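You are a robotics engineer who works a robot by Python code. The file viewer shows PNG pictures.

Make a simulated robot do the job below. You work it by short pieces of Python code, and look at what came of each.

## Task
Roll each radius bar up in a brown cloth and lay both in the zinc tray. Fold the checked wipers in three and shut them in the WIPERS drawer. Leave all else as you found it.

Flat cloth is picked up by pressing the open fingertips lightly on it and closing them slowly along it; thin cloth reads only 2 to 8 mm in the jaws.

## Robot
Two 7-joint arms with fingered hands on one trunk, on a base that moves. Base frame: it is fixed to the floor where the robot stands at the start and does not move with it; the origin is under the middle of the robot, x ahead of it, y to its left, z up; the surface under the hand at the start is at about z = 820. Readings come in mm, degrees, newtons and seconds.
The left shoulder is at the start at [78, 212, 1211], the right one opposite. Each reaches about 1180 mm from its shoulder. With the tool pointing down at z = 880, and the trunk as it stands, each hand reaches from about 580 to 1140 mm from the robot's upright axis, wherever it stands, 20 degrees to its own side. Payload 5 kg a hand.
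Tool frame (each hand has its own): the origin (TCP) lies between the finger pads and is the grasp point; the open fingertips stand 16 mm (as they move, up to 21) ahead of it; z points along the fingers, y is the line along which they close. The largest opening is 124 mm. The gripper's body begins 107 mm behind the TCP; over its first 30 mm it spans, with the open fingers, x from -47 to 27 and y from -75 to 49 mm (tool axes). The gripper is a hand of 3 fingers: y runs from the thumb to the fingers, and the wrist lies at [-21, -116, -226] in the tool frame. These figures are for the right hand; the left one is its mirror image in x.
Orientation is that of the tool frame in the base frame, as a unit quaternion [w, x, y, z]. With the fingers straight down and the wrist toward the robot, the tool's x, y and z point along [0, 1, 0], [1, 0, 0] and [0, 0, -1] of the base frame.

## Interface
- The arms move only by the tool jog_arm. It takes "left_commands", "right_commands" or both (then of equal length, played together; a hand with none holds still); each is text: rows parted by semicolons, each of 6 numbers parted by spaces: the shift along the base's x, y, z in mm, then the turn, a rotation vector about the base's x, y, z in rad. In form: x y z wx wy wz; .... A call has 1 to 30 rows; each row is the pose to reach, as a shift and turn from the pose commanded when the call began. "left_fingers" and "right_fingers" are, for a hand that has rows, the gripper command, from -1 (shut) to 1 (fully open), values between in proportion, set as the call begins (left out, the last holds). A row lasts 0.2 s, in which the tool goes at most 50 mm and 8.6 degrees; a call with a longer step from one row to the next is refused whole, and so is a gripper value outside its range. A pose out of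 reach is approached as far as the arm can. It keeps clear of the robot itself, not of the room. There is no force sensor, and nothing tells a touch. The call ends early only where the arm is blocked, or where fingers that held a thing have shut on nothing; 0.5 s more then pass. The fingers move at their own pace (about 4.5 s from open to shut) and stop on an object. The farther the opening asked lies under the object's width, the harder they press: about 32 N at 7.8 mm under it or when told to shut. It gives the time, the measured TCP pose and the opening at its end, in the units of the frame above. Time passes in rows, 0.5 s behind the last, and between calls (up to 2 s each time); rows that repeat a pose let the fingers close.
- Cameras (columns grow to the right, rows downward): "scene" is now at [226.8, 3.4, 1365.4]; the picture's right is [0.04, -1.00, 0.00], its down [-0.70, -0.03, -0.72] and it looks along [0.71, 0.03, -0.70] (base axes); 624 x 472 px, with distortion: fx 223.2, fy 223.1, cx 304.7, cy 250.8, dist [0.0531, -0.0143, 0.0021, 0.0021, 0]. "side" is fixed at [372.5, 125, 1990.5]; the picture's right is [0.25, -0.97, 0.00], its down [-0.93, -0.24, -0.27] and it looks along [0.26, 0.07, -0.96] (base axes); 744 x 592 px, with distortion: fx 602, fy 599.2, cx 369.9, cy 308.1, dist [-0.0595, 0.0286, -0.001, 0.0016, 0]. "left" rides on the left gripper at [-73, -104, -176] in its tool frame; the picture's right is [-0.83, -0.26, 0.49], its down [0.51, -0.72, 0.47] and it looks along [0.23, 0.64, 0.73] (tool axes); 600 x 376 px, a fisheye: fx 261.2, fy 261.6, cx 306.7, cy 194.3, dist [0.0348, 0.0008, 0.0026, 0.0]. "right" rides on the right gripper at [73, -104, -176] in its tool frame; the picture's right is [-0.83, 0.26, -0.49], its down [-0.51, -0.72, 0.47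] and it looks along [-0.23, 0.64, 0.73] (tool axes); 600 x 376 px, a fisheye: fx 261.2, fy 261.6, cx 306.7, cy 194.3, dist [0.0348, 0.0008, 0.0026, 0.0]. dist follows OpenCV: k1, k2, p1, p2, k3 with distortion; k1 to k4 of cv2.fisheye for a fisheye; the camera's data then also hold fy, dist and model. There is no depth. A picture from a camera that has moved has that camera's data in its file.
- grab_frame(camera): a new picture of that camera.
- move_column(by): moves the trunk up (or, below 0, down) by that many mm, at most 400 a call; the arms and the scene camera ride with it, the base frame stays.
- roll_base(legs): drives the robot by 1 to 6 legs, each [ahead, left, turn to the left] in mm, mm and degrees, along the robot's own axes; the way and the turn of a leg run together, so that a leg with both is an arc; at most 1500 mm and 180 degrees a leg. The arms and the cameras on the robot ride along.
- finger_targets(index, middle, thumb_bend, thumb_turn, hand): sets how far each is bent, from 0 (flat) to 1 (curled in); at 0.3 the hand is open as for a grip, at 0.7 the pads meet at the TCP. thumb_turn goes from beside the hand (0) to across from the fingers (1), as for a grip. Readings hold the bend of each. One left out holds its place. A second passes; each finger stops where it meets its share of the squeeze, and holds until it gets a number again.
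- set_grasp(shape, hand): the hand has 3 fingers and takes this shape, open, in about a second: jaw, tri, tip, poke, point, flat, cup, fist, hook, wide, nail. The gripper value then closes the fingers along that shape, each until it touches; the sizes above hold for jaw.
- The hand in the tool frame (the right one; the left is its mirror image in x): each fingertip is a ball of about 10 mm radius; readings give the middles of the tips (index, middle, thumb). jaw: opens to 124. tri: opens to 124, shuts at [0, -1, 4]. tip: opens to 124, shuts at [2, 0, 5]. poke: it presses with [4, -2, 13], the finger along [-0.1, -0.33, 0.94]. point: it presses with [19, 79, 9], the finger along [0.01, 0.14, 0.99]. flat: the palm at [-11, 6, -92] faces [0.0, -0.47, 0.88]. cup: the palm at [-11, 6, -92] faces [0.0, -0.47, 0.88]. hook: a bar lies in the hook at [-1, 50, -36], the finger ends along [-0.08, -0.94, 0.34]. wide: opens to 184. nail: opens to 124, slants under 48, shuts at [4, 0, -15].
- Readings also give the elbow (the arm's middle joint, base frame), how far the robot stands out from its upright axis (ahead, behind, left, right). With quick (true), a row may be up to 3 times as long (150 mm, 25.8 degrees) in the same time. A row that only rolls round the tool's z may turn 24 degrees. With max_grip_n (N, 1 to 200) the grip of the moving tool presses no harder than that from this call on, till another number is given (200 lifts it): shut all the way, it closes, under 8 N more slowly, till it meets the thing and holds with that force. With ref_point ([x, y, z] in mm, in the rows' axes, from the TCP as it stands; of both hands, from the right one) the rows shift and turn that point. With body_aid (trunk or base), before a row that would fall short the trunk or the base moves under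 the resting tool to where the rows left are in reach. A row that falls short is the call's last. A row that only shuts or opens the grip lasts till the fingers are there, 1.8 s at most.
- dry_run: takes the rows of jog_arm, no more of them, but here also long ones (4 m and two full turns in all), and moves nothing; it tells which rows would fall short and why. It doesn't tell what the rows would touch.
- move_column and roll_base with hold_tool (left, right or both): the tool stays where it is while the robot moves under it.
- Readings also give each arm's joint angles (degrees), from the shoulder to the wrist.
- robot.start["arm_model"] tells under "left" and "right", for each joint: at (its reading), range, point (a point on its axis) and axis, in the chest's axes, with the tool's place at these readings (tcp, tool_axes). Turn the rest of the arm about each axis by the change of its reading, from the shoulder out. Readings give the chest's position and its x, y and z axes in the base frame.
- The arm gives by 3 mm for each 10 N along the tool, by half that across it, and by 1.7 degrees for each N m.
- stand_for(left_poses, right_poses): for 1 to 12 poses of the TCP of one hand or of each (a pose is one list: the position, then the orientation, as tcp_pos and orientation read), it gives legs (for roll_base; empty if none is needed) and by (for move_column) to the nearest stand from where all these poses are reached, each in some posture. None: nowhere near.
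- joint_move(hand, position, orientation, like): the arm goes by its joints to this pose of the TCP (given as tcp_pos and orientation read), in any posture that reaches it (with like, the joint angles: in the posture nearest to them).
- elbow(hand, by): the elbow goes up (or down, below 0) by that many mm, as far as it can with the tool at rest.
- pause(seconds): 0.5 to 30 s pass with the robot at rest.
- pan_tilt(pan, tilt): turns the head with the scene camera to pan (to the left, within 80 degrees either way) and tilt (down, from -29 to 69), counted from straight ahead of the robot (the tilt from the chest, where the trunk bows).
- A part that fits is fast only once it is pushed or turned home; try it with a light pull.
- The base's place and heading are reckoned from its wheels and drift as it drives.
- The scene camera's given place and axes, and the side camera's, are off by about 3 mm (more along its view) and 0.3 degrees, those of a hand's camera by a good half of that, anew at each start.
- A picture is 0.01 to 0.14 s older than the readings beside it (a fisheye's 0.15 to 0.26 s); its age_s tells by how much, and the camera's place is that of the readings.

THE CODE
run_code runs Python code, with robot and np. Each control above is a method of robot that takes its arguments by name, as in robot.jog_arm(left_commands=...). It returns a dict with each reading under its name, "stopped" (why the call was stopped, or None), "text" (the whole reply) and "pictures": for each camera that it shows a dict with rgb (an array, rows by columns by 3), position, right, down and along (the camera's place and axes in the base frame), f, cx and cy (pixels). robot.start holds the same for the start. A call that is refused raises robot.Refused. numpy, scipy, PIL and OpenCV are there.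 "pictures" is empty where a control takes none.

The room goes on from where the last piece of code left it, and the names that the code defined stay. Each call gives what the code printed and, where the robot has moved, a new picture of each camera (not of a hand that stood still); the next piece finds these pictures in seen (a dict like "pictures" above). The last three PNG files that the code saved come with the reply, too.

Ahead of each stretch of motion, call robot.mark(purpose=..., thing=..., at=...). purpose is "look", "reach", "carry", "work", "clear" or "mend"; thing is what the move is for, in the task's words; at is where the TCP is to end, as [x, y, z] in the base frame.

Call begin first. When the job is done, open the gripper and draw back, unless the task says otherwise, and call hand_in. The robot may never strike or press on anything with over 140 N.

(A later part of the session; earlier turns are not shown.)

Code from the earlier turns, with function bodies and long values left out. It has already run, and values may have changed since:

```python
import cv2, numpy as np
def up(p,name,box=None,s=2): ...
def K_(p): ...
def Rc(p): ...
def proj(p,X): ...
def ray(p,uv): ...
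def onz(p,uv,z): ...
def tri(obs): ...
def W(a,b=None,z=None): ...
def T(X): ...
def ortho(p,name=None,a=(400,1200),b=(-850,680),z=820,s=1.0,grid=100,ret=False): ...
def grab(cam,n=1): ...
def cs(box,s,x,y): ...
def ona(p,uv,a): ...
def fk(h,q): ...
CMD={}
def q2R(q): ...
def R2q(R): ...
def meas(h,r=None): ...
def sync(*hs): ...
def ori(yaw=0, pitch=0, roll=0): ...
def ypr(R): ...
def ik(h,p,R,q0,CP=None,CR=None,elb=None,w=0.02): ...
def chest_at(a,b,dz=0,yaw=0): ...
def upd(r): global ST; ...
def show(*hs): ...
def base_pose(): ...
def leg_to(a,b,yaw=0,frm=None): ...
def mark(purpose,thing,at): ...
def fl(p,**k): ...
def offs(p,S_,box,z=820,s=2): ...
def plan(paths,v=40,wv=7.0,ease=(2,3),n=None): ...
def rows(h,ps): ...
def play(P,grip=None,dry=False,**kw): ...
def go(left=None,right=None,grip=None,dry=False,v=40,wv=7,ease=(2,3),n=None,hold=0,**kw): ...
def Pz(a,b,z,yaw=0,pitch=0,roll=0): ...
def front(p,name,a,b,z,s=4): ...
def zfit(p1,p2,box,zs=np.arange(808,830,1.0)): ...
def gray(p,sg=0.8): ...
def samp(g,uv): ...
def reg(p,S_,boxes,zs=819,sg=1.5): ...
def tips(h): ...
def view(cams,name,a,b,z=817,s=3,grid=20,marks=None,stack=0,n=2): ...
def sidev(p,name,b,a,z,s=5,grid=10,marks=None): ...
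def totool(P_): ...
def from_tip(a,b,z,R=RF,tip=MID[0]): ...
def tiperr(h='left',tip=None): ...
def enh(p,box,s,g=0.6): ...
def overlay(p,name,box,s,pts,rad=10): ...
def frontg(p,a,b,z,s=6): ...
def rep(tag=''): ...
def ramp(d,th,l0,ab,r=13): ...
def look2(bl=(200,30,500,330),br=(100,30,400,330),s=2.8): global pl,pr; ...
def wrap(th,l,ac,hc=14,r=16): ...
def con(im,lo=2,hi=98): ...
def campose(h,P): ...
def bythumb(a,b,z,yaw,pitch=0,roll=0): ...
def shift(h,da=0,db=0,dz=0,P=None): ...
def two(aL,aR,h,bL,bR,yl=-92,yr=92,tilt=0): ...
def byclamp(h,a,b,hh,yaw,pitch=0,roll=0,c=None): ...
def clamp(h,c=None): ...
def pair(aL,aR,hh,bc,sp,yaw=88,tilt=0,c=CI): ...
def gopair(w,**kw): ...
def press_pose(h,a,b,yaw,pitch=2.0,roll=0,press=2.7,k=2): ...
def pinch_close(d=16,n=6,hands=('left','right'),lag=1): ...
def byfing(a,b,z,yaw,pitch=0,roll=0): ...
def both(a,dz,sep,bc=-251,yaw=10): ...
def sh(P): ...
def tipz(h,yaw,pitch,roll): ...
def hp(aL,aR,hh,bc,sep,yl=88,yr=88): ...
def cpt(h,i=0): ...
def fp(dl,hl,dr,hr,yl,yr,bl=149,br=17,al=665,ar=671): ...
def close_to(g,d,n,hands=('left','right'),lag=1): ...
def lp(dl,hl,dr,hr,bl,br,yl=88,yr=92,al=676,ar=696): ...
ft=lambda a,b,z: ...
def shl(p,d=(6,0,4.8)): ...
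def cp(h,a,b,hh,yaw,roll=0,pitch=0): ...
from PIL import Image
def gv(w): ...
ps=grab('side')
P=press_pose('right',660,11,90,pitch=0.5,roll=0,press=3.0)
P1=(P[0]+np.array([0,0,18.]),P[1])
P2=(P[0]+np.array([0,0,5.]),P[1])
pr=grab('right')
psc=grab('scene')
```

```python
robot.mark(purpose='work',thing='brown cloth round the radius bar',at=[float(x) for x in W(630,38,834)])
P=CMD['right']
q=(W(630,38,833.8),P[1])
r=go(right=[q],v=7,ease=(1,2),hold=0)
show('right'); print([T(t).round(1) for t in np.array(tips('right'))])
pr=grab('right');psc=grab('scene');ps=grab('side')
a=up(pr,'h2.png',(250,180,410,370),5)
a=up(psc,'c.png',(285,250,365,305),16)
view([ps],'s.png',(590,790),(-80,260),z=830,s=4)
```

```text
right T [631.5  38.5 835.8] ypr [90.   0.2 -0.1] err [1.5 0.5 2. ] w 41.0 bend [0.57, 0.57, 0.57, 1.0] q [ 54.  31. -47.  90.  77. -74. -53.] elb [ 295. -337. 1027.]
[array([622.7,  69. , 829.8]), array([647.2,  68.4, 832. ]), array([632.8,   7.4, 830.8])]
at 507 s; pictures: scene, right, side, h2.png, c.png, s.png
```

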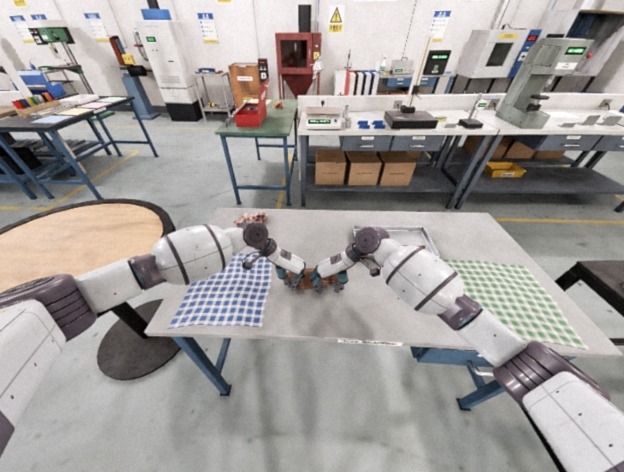

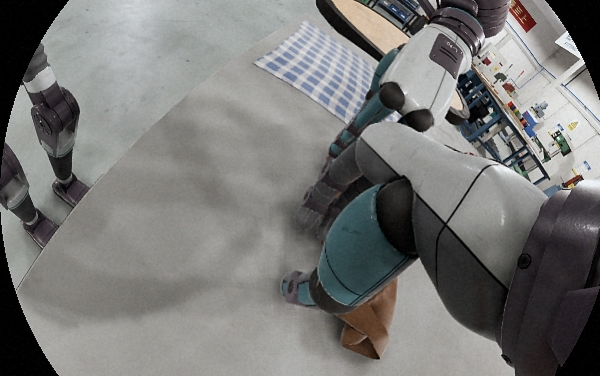

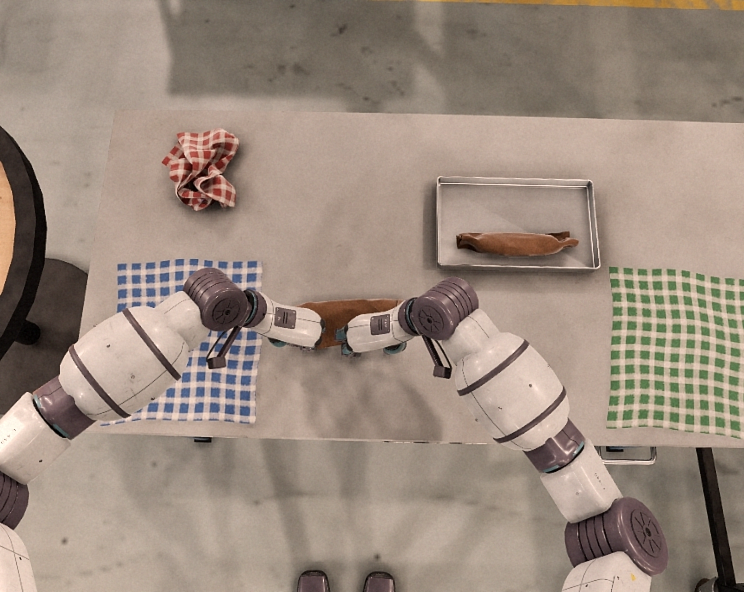

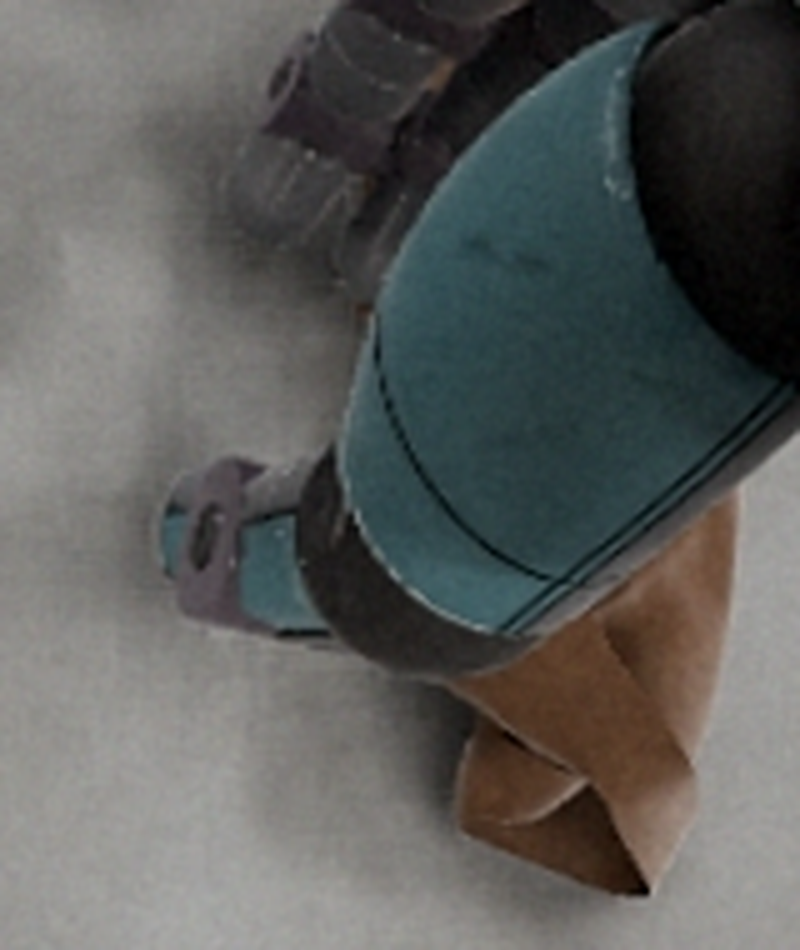

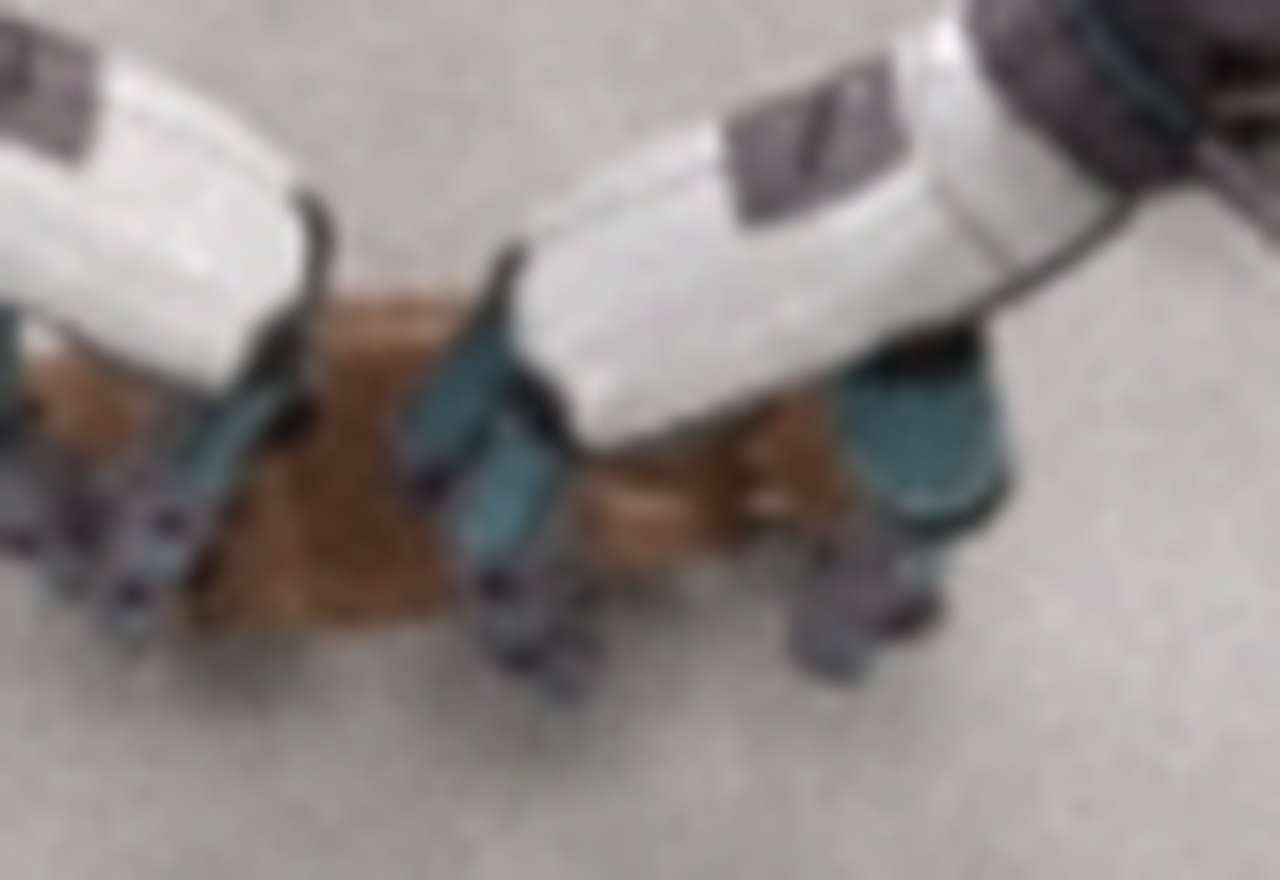

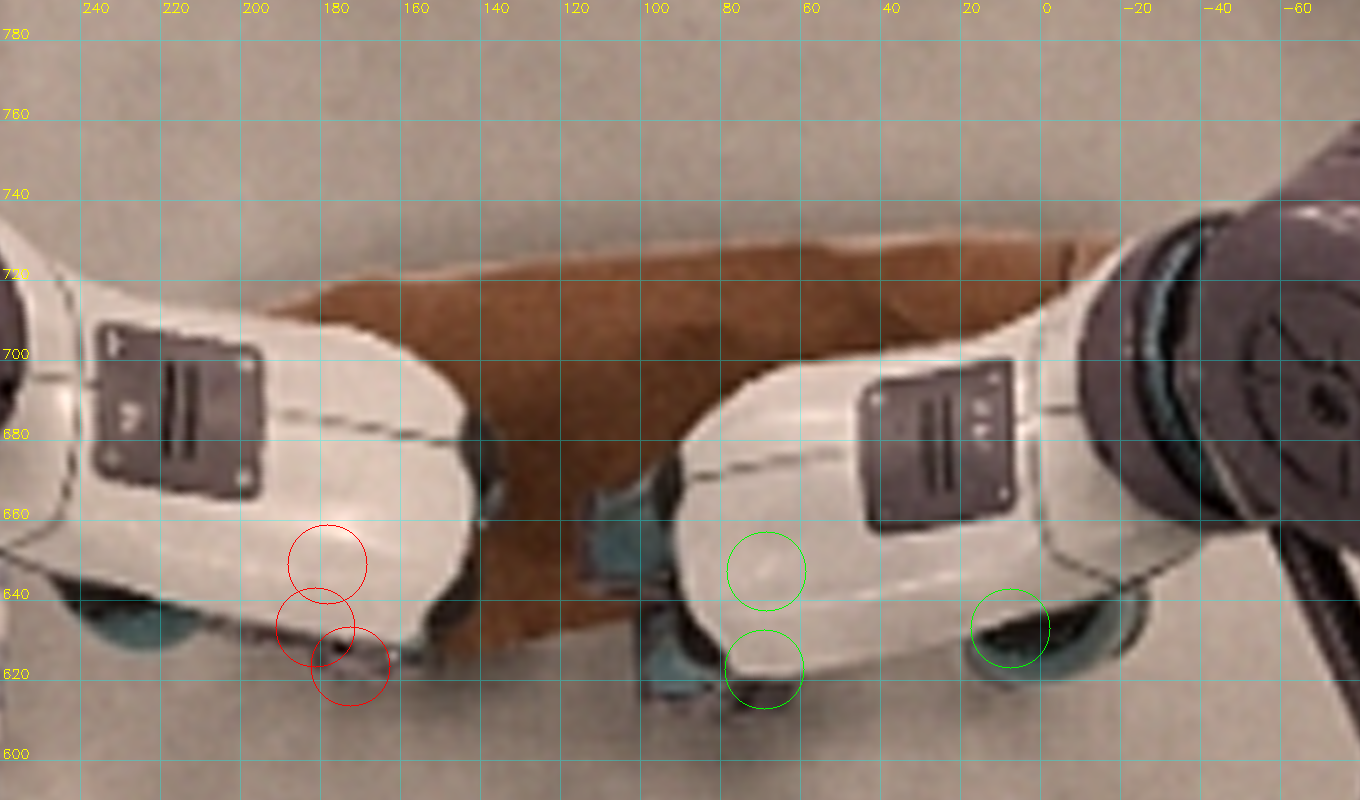

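```python
robot.mark(purpose='clear',thing='brown cloth',at=[float(x) for x in W(660,-20,885)])
L0=CMD['left']
r=go(left=[L0,L0],right=[Pz(632,32,858,90,0,0),Pz(645,0,885,72,0,0)],grip={'left':36,'right':60},n=6,ease=(1,1))
robot.mark(purpose='reach',thing='ends of the rolled radius bar',at=[float(x) for x in W(690,245,915)])
r=go(left=[Pz(634,177,868,-90,0,0),Pz(660,215,905,-55,0,0),Pz(690,245,915,-14,0,0)],right=[Pz(660,-20,900,55,0,0),Pz(680,-40,915,32,0,0),Pz(695,-52,920,14,0,0)],grip={'left':60},v=30,wv=7.5,ease=(1,3))
show('left','right')
pl=grab('left');pr=grab('right');ps=grab('side');psc=grab('scene')
Image.fromarray(np.vstack([pl['rgb'],pr['rgb']])).resize((1200,1504),Image.LANCZOS).save('h.png')
view([ps],'s.png',(590,790),(-80,260),z=830,s=4)
```

```text
left T [691.  245.7 915.3] ypr [-13.8   0.2  -0.3] err [1.  0.7 0.3] w 58.2 bend [0.51, 0.51, 0.51, 1.0] q [ 69.  47. -68. 107.  39. -64.  47.] elb [ 304.  639. 1147.]
right T [695.9 -51.3 919.7] ypr [14.2 -0.2  0.1] err [ 0.9  0.7 -0.3] w 58.9 bend [0.51, 0.51, 0.51, 1.0] q [ 48.  34. -36. 106.  32. -77.  27.] elb [ 258. -363. 1017.]
at 512 s; pictures: scene, right, left, side, h.png, s.png
```

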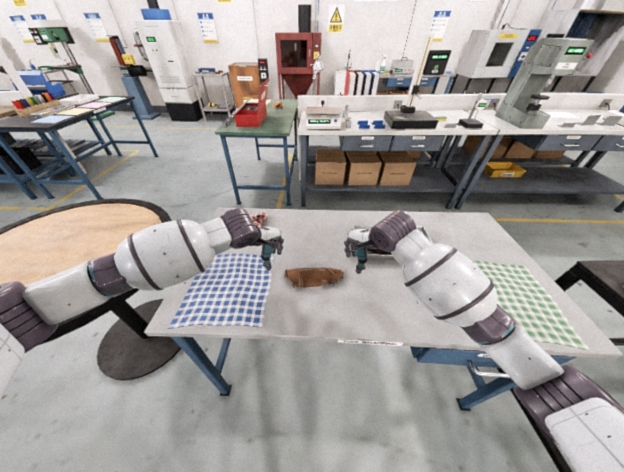

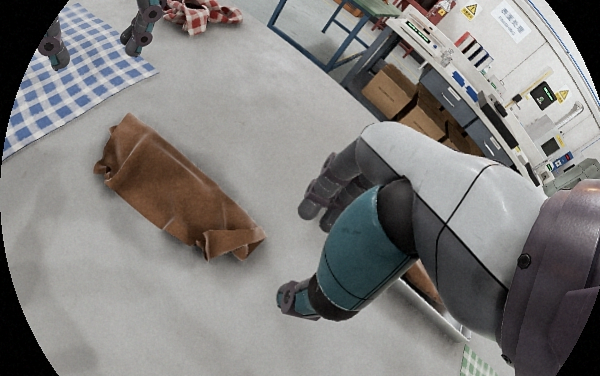

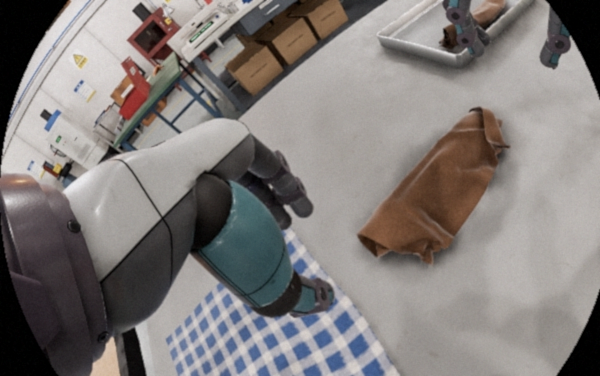

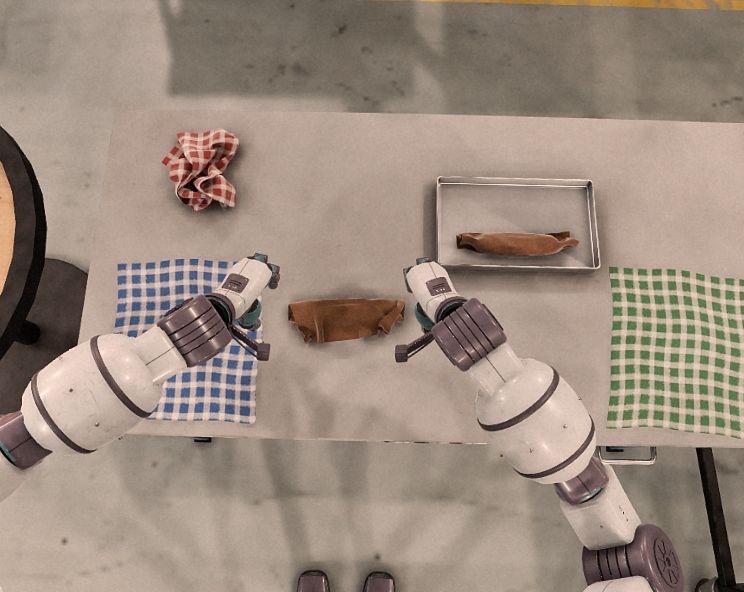

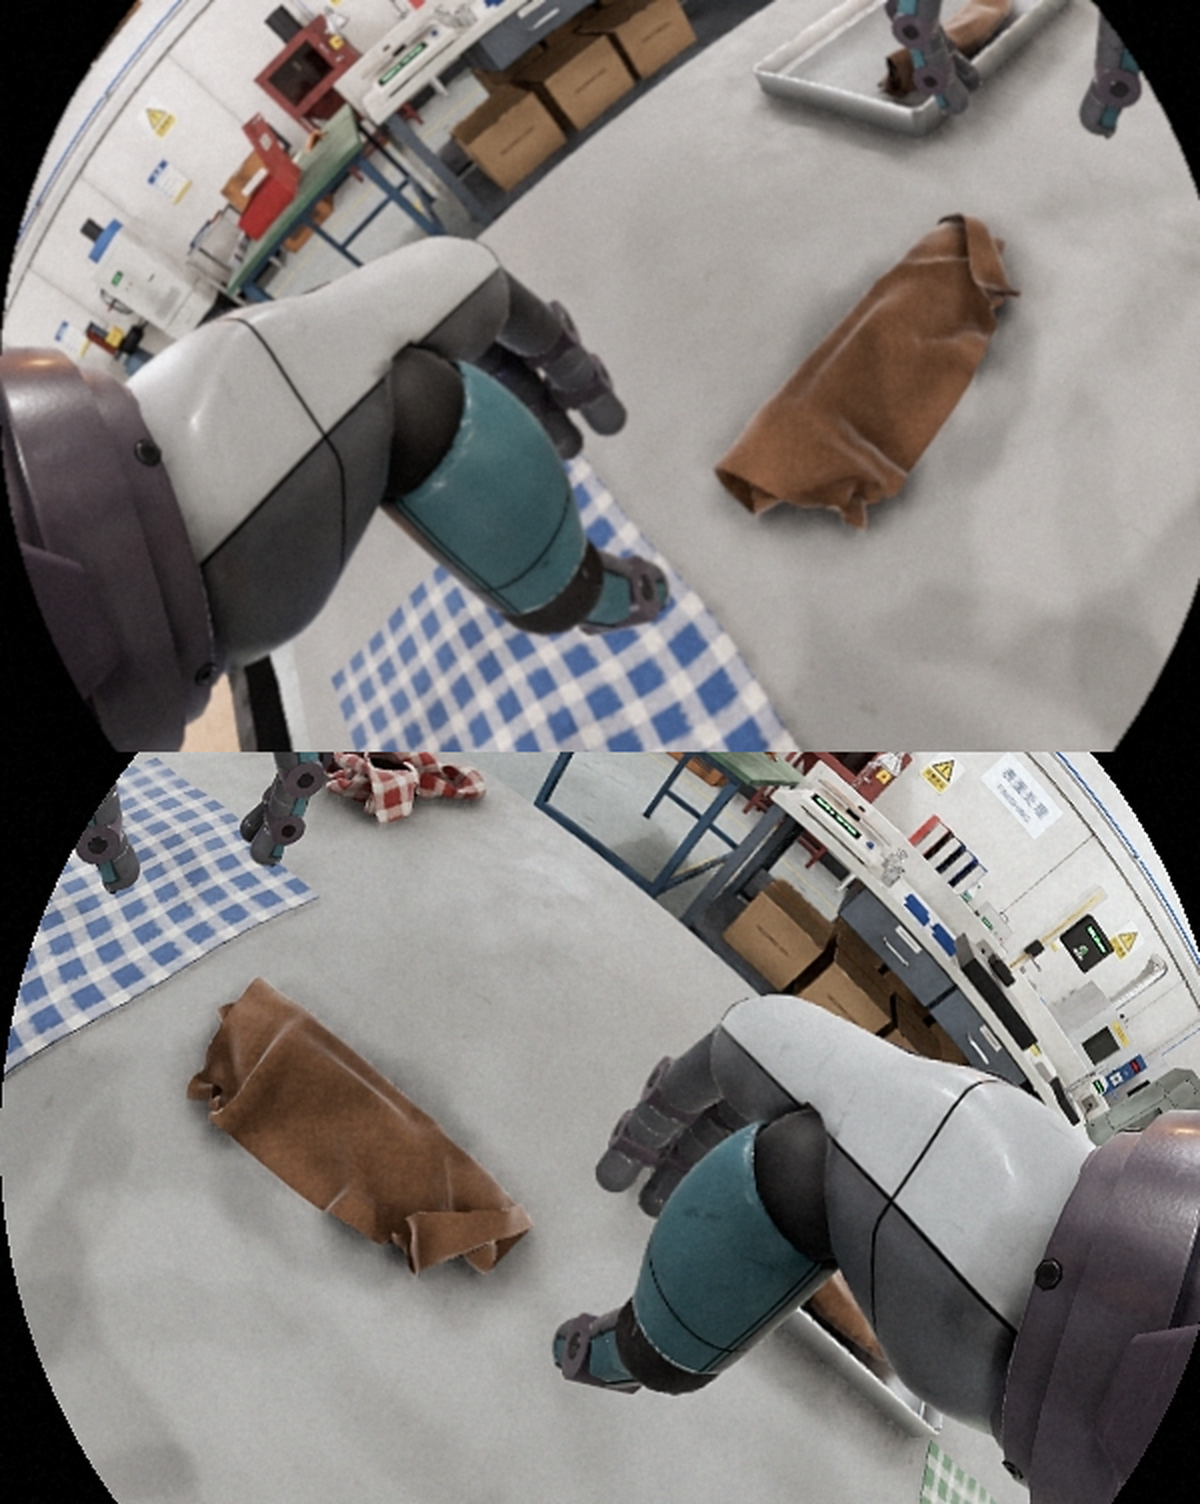

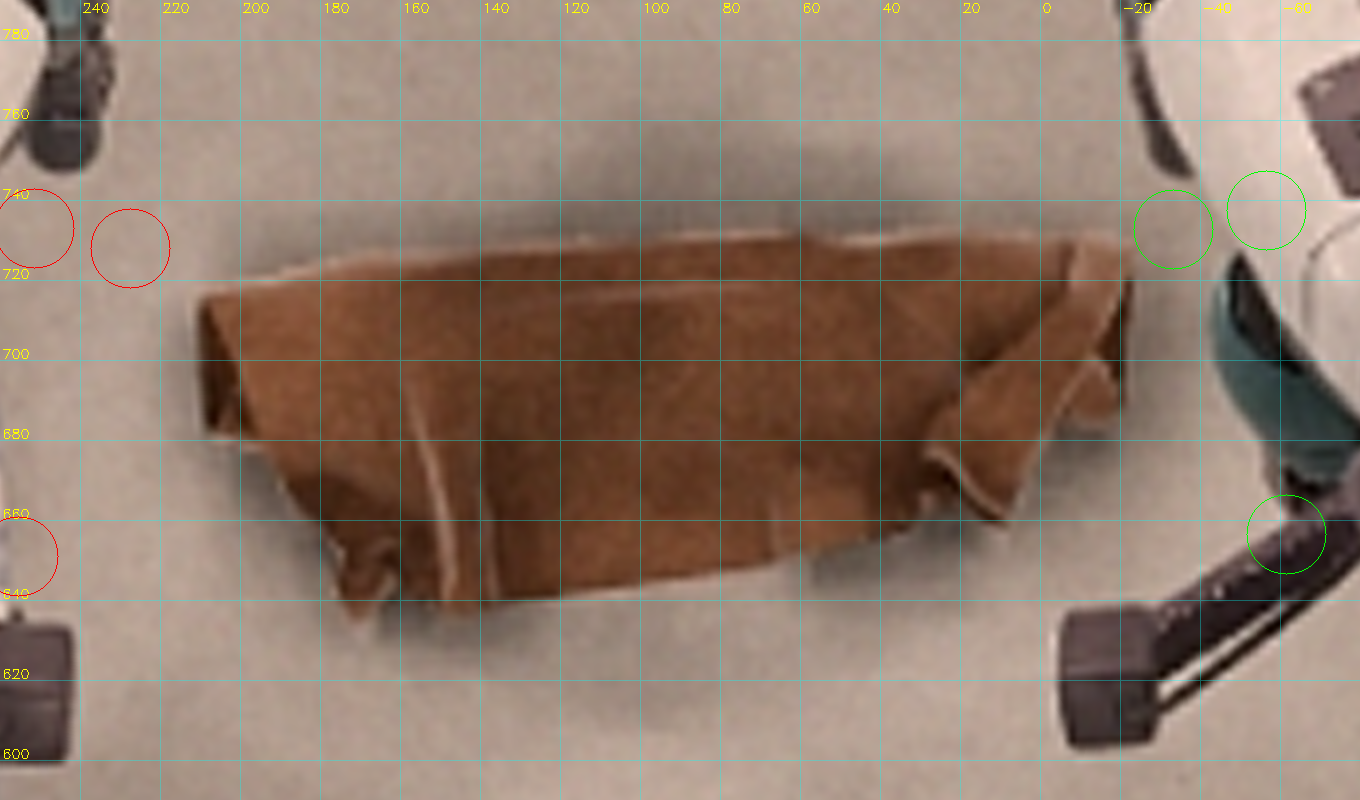

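```python
robot.mark(purpose='reach',thing='ends of the rolled radius bar',at=[float(x) for x in W(696,196,833.6)])
r=go(left=[Pz(695,205,880,-9,0,0),Pz(696,196,852,-7,0,0),Pz(696,196,833.8,-7,0,0)],right=[Pz(705,-14,884,10,0,0),Pz(707,-5,856,8,0,0),Pz(707,-5,838.3,8,0,0)],v=26,ease=(2,4),hold=0)
show('left','right')
for h in ('left','right'): print([T(t).round(1) for t in np.array(tips(h))])
pl=grab('left');pr=grab('right');ps=grab('side');psc=grab('scene')
look2((250,120,500,370),(100,120,350,370),3.2)
```

```text
left T [696.1 196.7 833.3] ypr [-6.9  0.1  0.1] err [ 0.1  0.7 -0.5] w 58.2 bend [0.51, 0.51, 0.51, 1.0] q [ 64.  39. -71. 101.  28. -66.  58.] elb [ 319.  585. 1094.]
right T [707.9  -4.3 837.2] ypr [8.  0.  0.2] err [ 0.9  0.7 -1.1] w 58.9 bend [0.51, 0.51, 0.51, 1.0] q [ 45.  27. -40.  99.  20. -73.  34.] elb [ 253. -311.  980.]
[array([734.9, 183. , 828.1]), array([737. , 207.3, 828.5]), array([655.1, 201.6, 829.9])]
[array([746.3,   9.4, 832.5]), array([748.6, -14.2, 832. ]), array([667.5, -10.3, 833.2])]
at 514 s; pictures: scene, right, left, side, h.png
```

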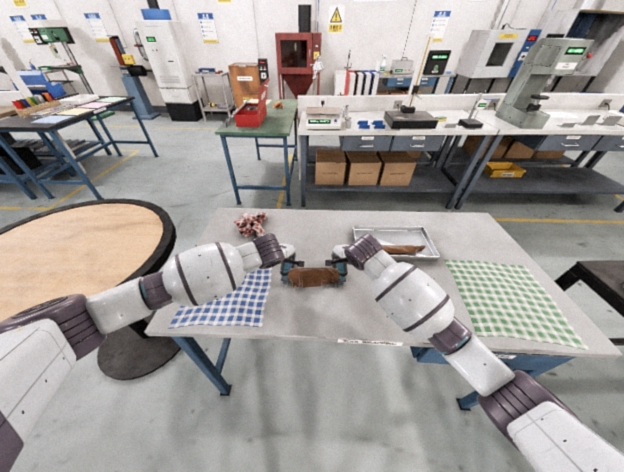

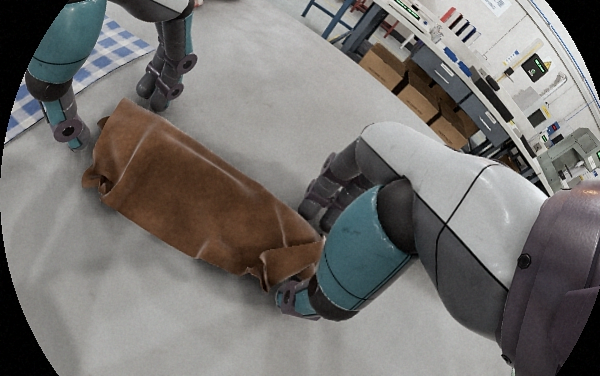

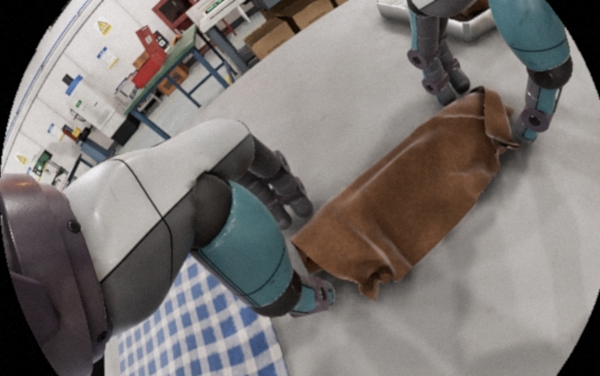

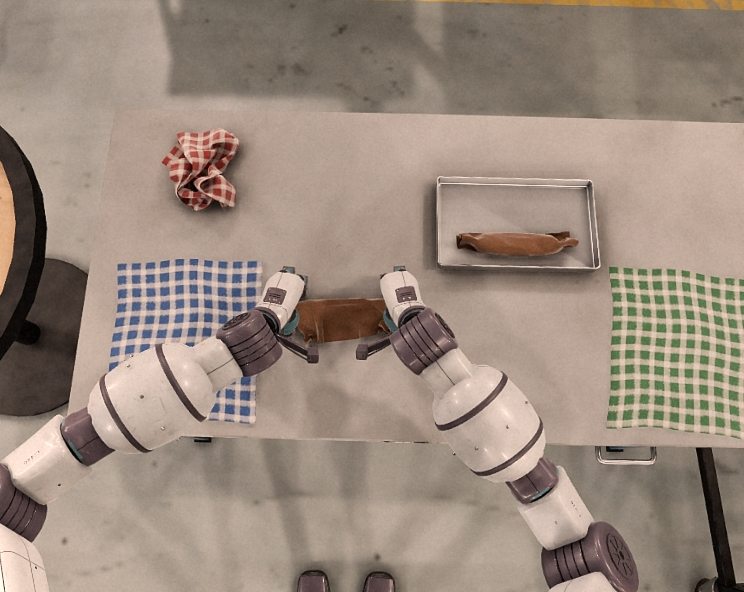

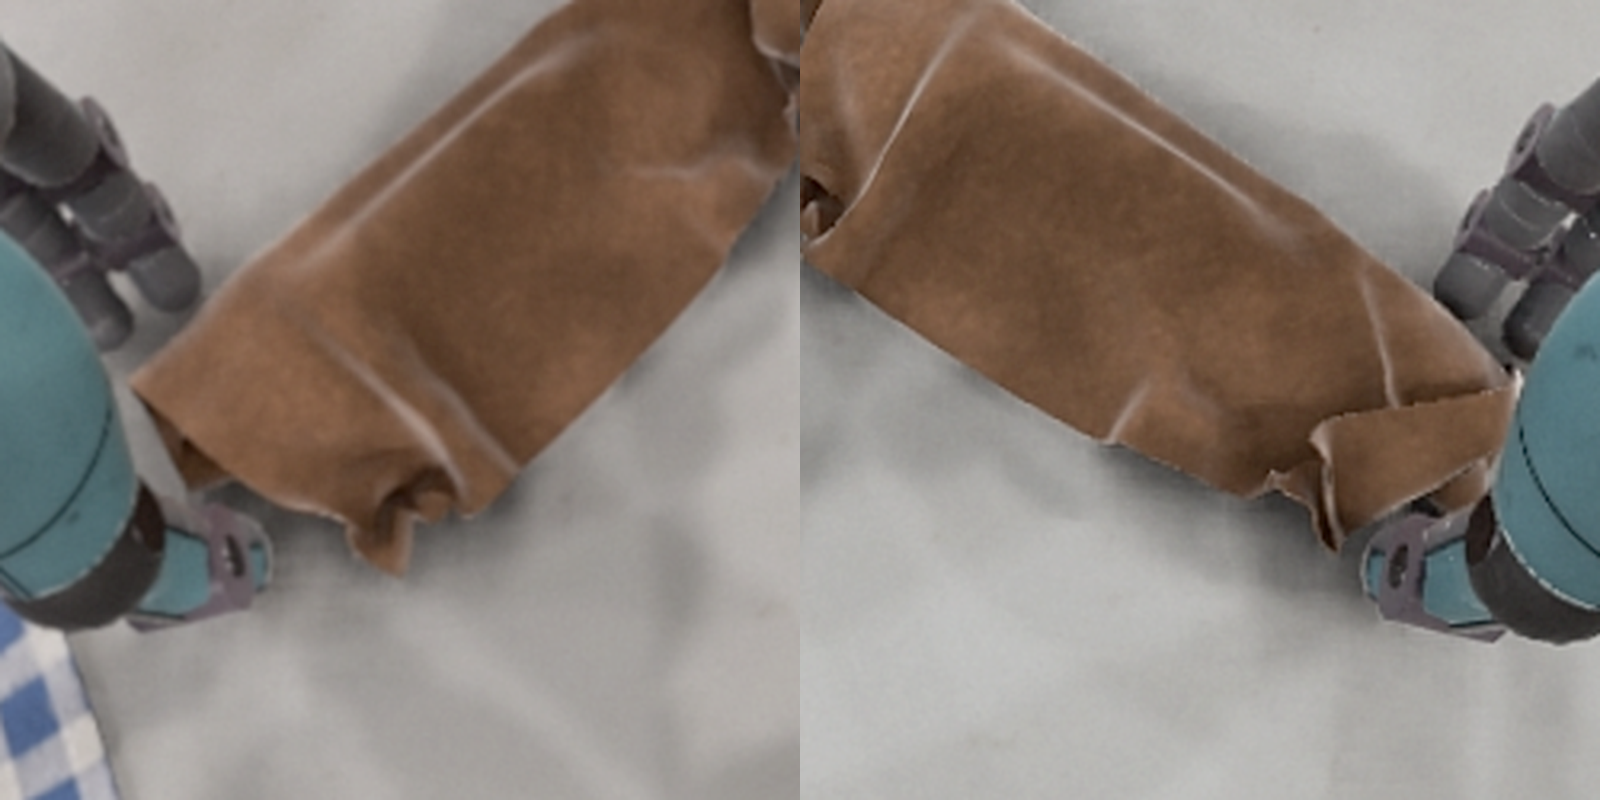

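```python
for uv in [(292,240),(309,273),(317,271)]:
    print(uv,[T(onz(pl,uv,817.5+hh)).round(1) for hh in (1,10,20)])
for uv in [(100+(1520-800)/3.2,120+375/3.2),(100+(1450-800)/3.2,120+510/3.2)]:
    print(uv,[T(onz(pr,uv,822.3+hh)).round(1) for hh in (1,10,20)])
for uv in [(125,97),(104,118)]:
    print('R',uv,[T(onz(pr,uv,822.3+hh)).round(1) for hh in (1,10,20)])
print(proj(pr,np.array(tips('left'))))
a=up(pr,'h2.png',(50,60,200,210),6)
```

```text
(292, 240) [array([[720.9, 211.8, 818.5]]), array([[714.4, 208.3, 827.5]]), array([[707.1, 204.4, 837.5]])]
(309, 273) [array([[682. , 209.5, 818.5]]), array([[677.3, 206.1, 827.5]]), array([[672.1, 202.3, 837.5]])]
(317, 271) [array([[679.5, 202.2, 818.5]]), array([[674.9, 199.2, 827.5]]), array([[669.8, 195.8, 837.5]])]
(325.0, 237.1875) [array([[738.2, -19.7, 823.3]]), array([[731.4, -16.3, 832.3]]), array([[723.8, -12.5, 842.3]])]
(303.125, 279.375) [array([[688.5, -17.4, 823.3]]), array([[684.1, -14.1, 832.3]]), array([[679.1, -10.4, 842.3]])]
R (125, 97) [array([[724.7, 218.4, 823.3]]), array([[718.5, 210.5, 832.3]]), array([[711.7, 201.8, 842.3]])]
R (104, 118) [array([[692.6, 209.9, 823.3]]), array([[687.9, 202.4, 832.3]]), array([[682.8, 194.2, 842.3]])]
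[[156.3 107.5]
 [141.6  93.2]
 [ 74.6 141.6]]
at 514 s; pictures: h2.png
```

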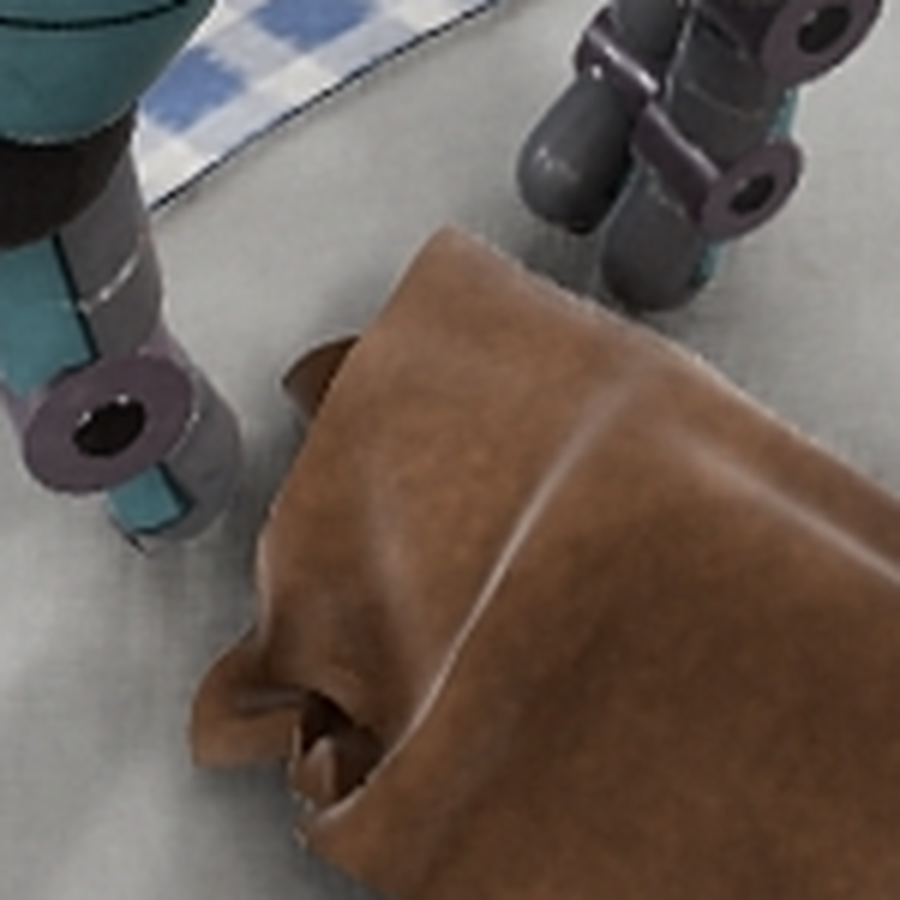

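```python
r=go(left=[Pz(696,193.5,833.8,-7,0,0)],right=[Pz(707,-3,838.6,8,0,0)],grip={'left':-1,'right':-1},n=3,ease=(1,1),hold=9)
show('left','right')
pl=grab('left');pr=grab('right');ps=grab('side');psc=grab('scene')
look2((250,90,520,360),(80,90,350,360),3)
```

```text
left T [696.1 194.4 833.6] ypr [-6.9  0.1  0.1] err [ 0.1  0.9 -0.2] w 0.0 bend [0.68, 0.72, 0.7, 1.0] q [ 64.  38. -71. 101.  27. -66.  58.] elb [ 319.  583. 1093.]
right T [707.3  -2.6 838.6] ypr [8.  0.1 0.2] err [0.3 0.4 0. ] w 0.0 bend [0.68, 0.72, 0.7, 1.0] q [ 45.  27. -40.  99.  20. -73.  34.] elb [ 254. -309.  979.]
at 520 s; pictures: scene, right, left, side, h.png
```

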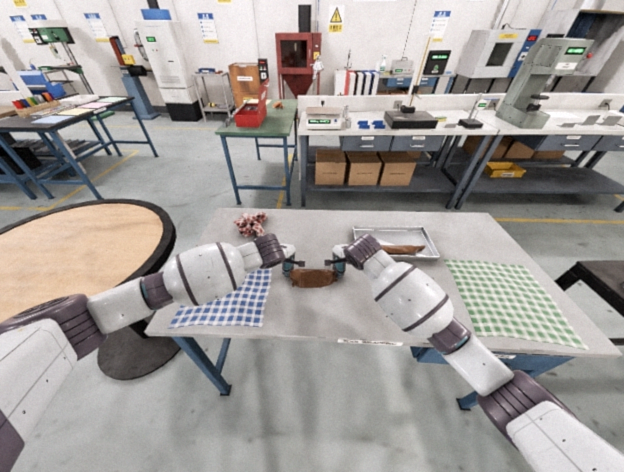

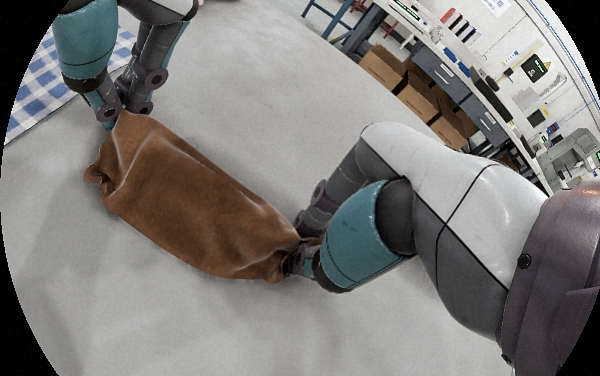

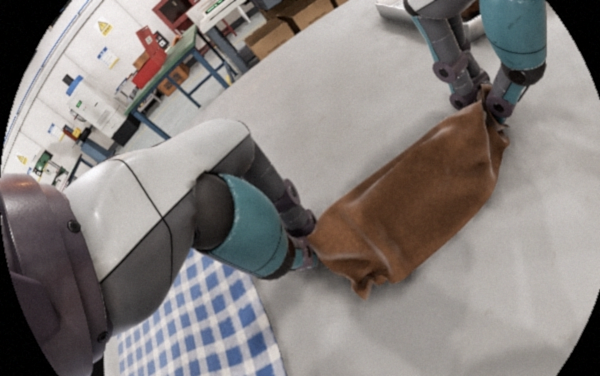

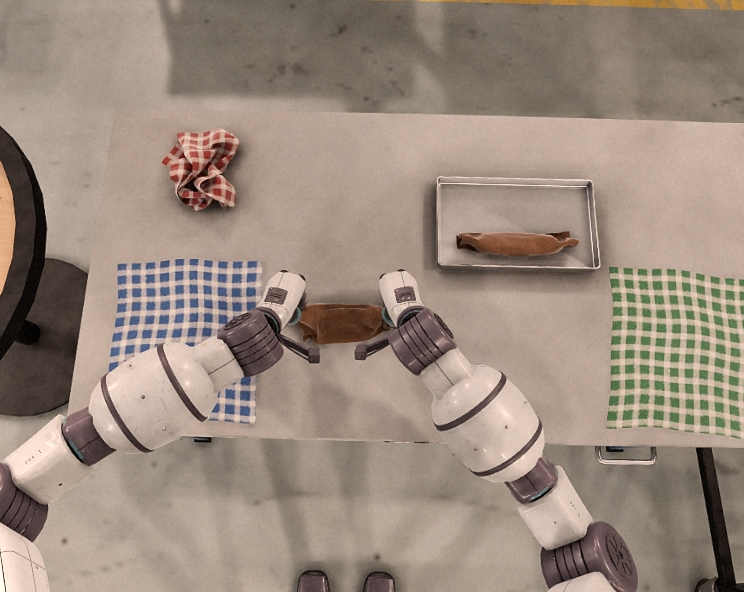

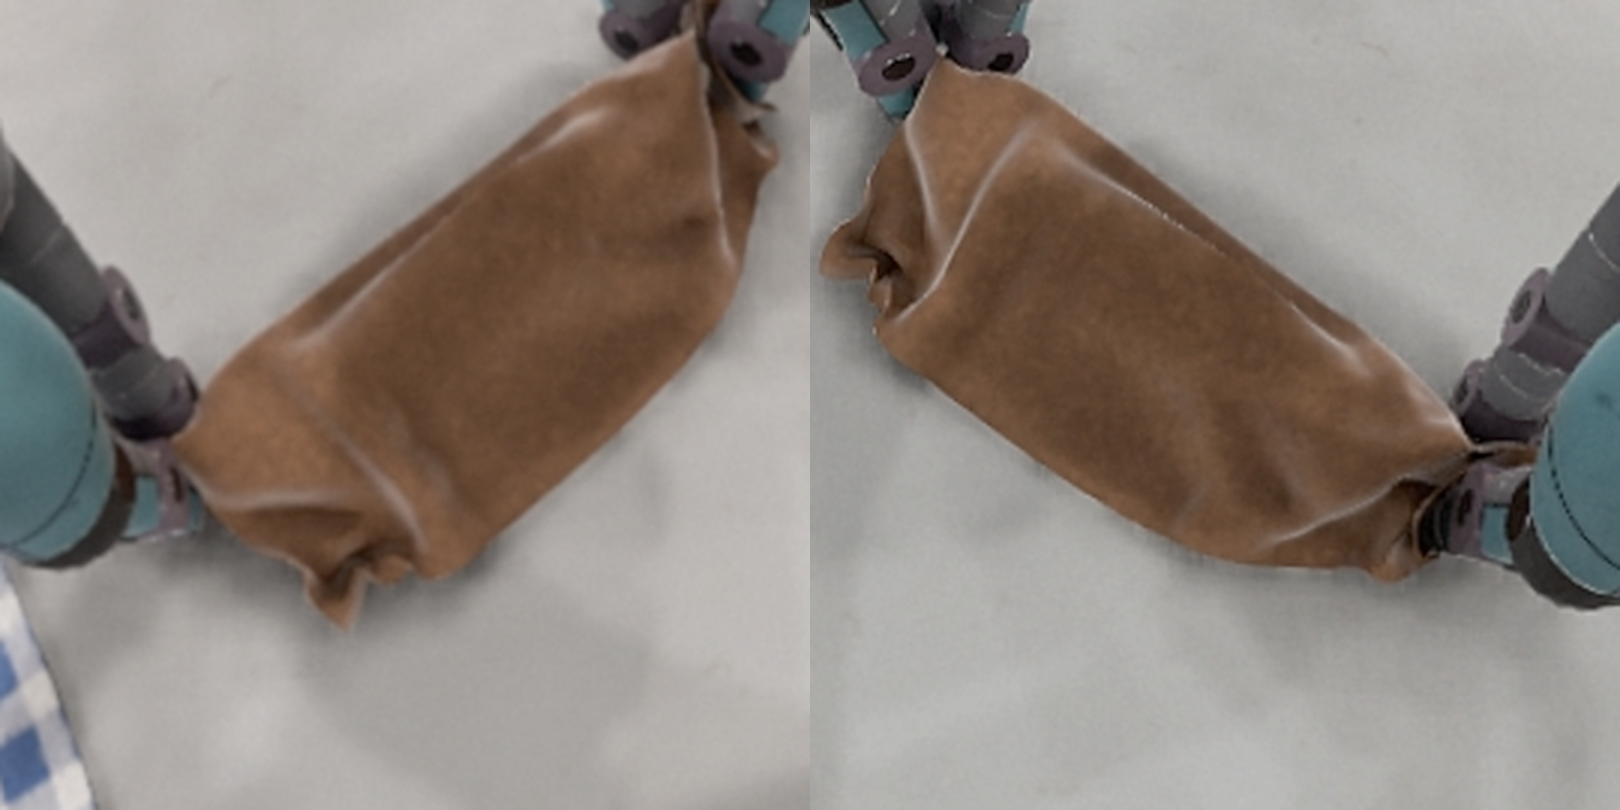

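```python
def bo(a,dz,sep,bc=95.2,da=0):
    return Pz(a-3+da,bc+sep/2,833.8+dz,-7,0,0), Pz(a+3-da,bc-sep/2,838.6+dz,8,0,0)
robot.mark(purpose='work',thing='radius bar in its brown cloth',at=[float(x) for x in W(702,189,925)])
w=[bo(702,20,194,da=-2),bo(703,50,190,da=-1),bo(705,90,188)]
r=go(left=[x[0] for x in w],right=[x[1] for x in w],v=14,ease=(3,3),hold=1)
show('left','right')
pl=grab('left');pr=grab('right');ps=grab('side');psc=grab('scene')
look2((250,60,560,370),(40,60,350,370),2.6)
a=up(psc,'c.png',(270,230,360,300),14)
```

```text
left T [702.8 189.7 922.3] ypr [-6.8  0.1  0.1] err [ 0.8  0.5 -1.5] w 0.0 bend [0.68, 0.72, 0.7, 1.0] q [ 70.  39. -68. 105.  33. -73.  56.] elb [ 339.  589. 1126.]
right T [709.1   1.6 927.8] ypr [8.  0.  0.2] err [ 1.1  0.4 -0.8] w 0.0 bend [0.68, 0.72, 0.7, 1.0] q [ 50.  28. -38. 105.  24. -82.  34.] elb [ 285. -312. 1003.]
at 522 s; pictures: scene, right, left, side, h.png, c.png
```

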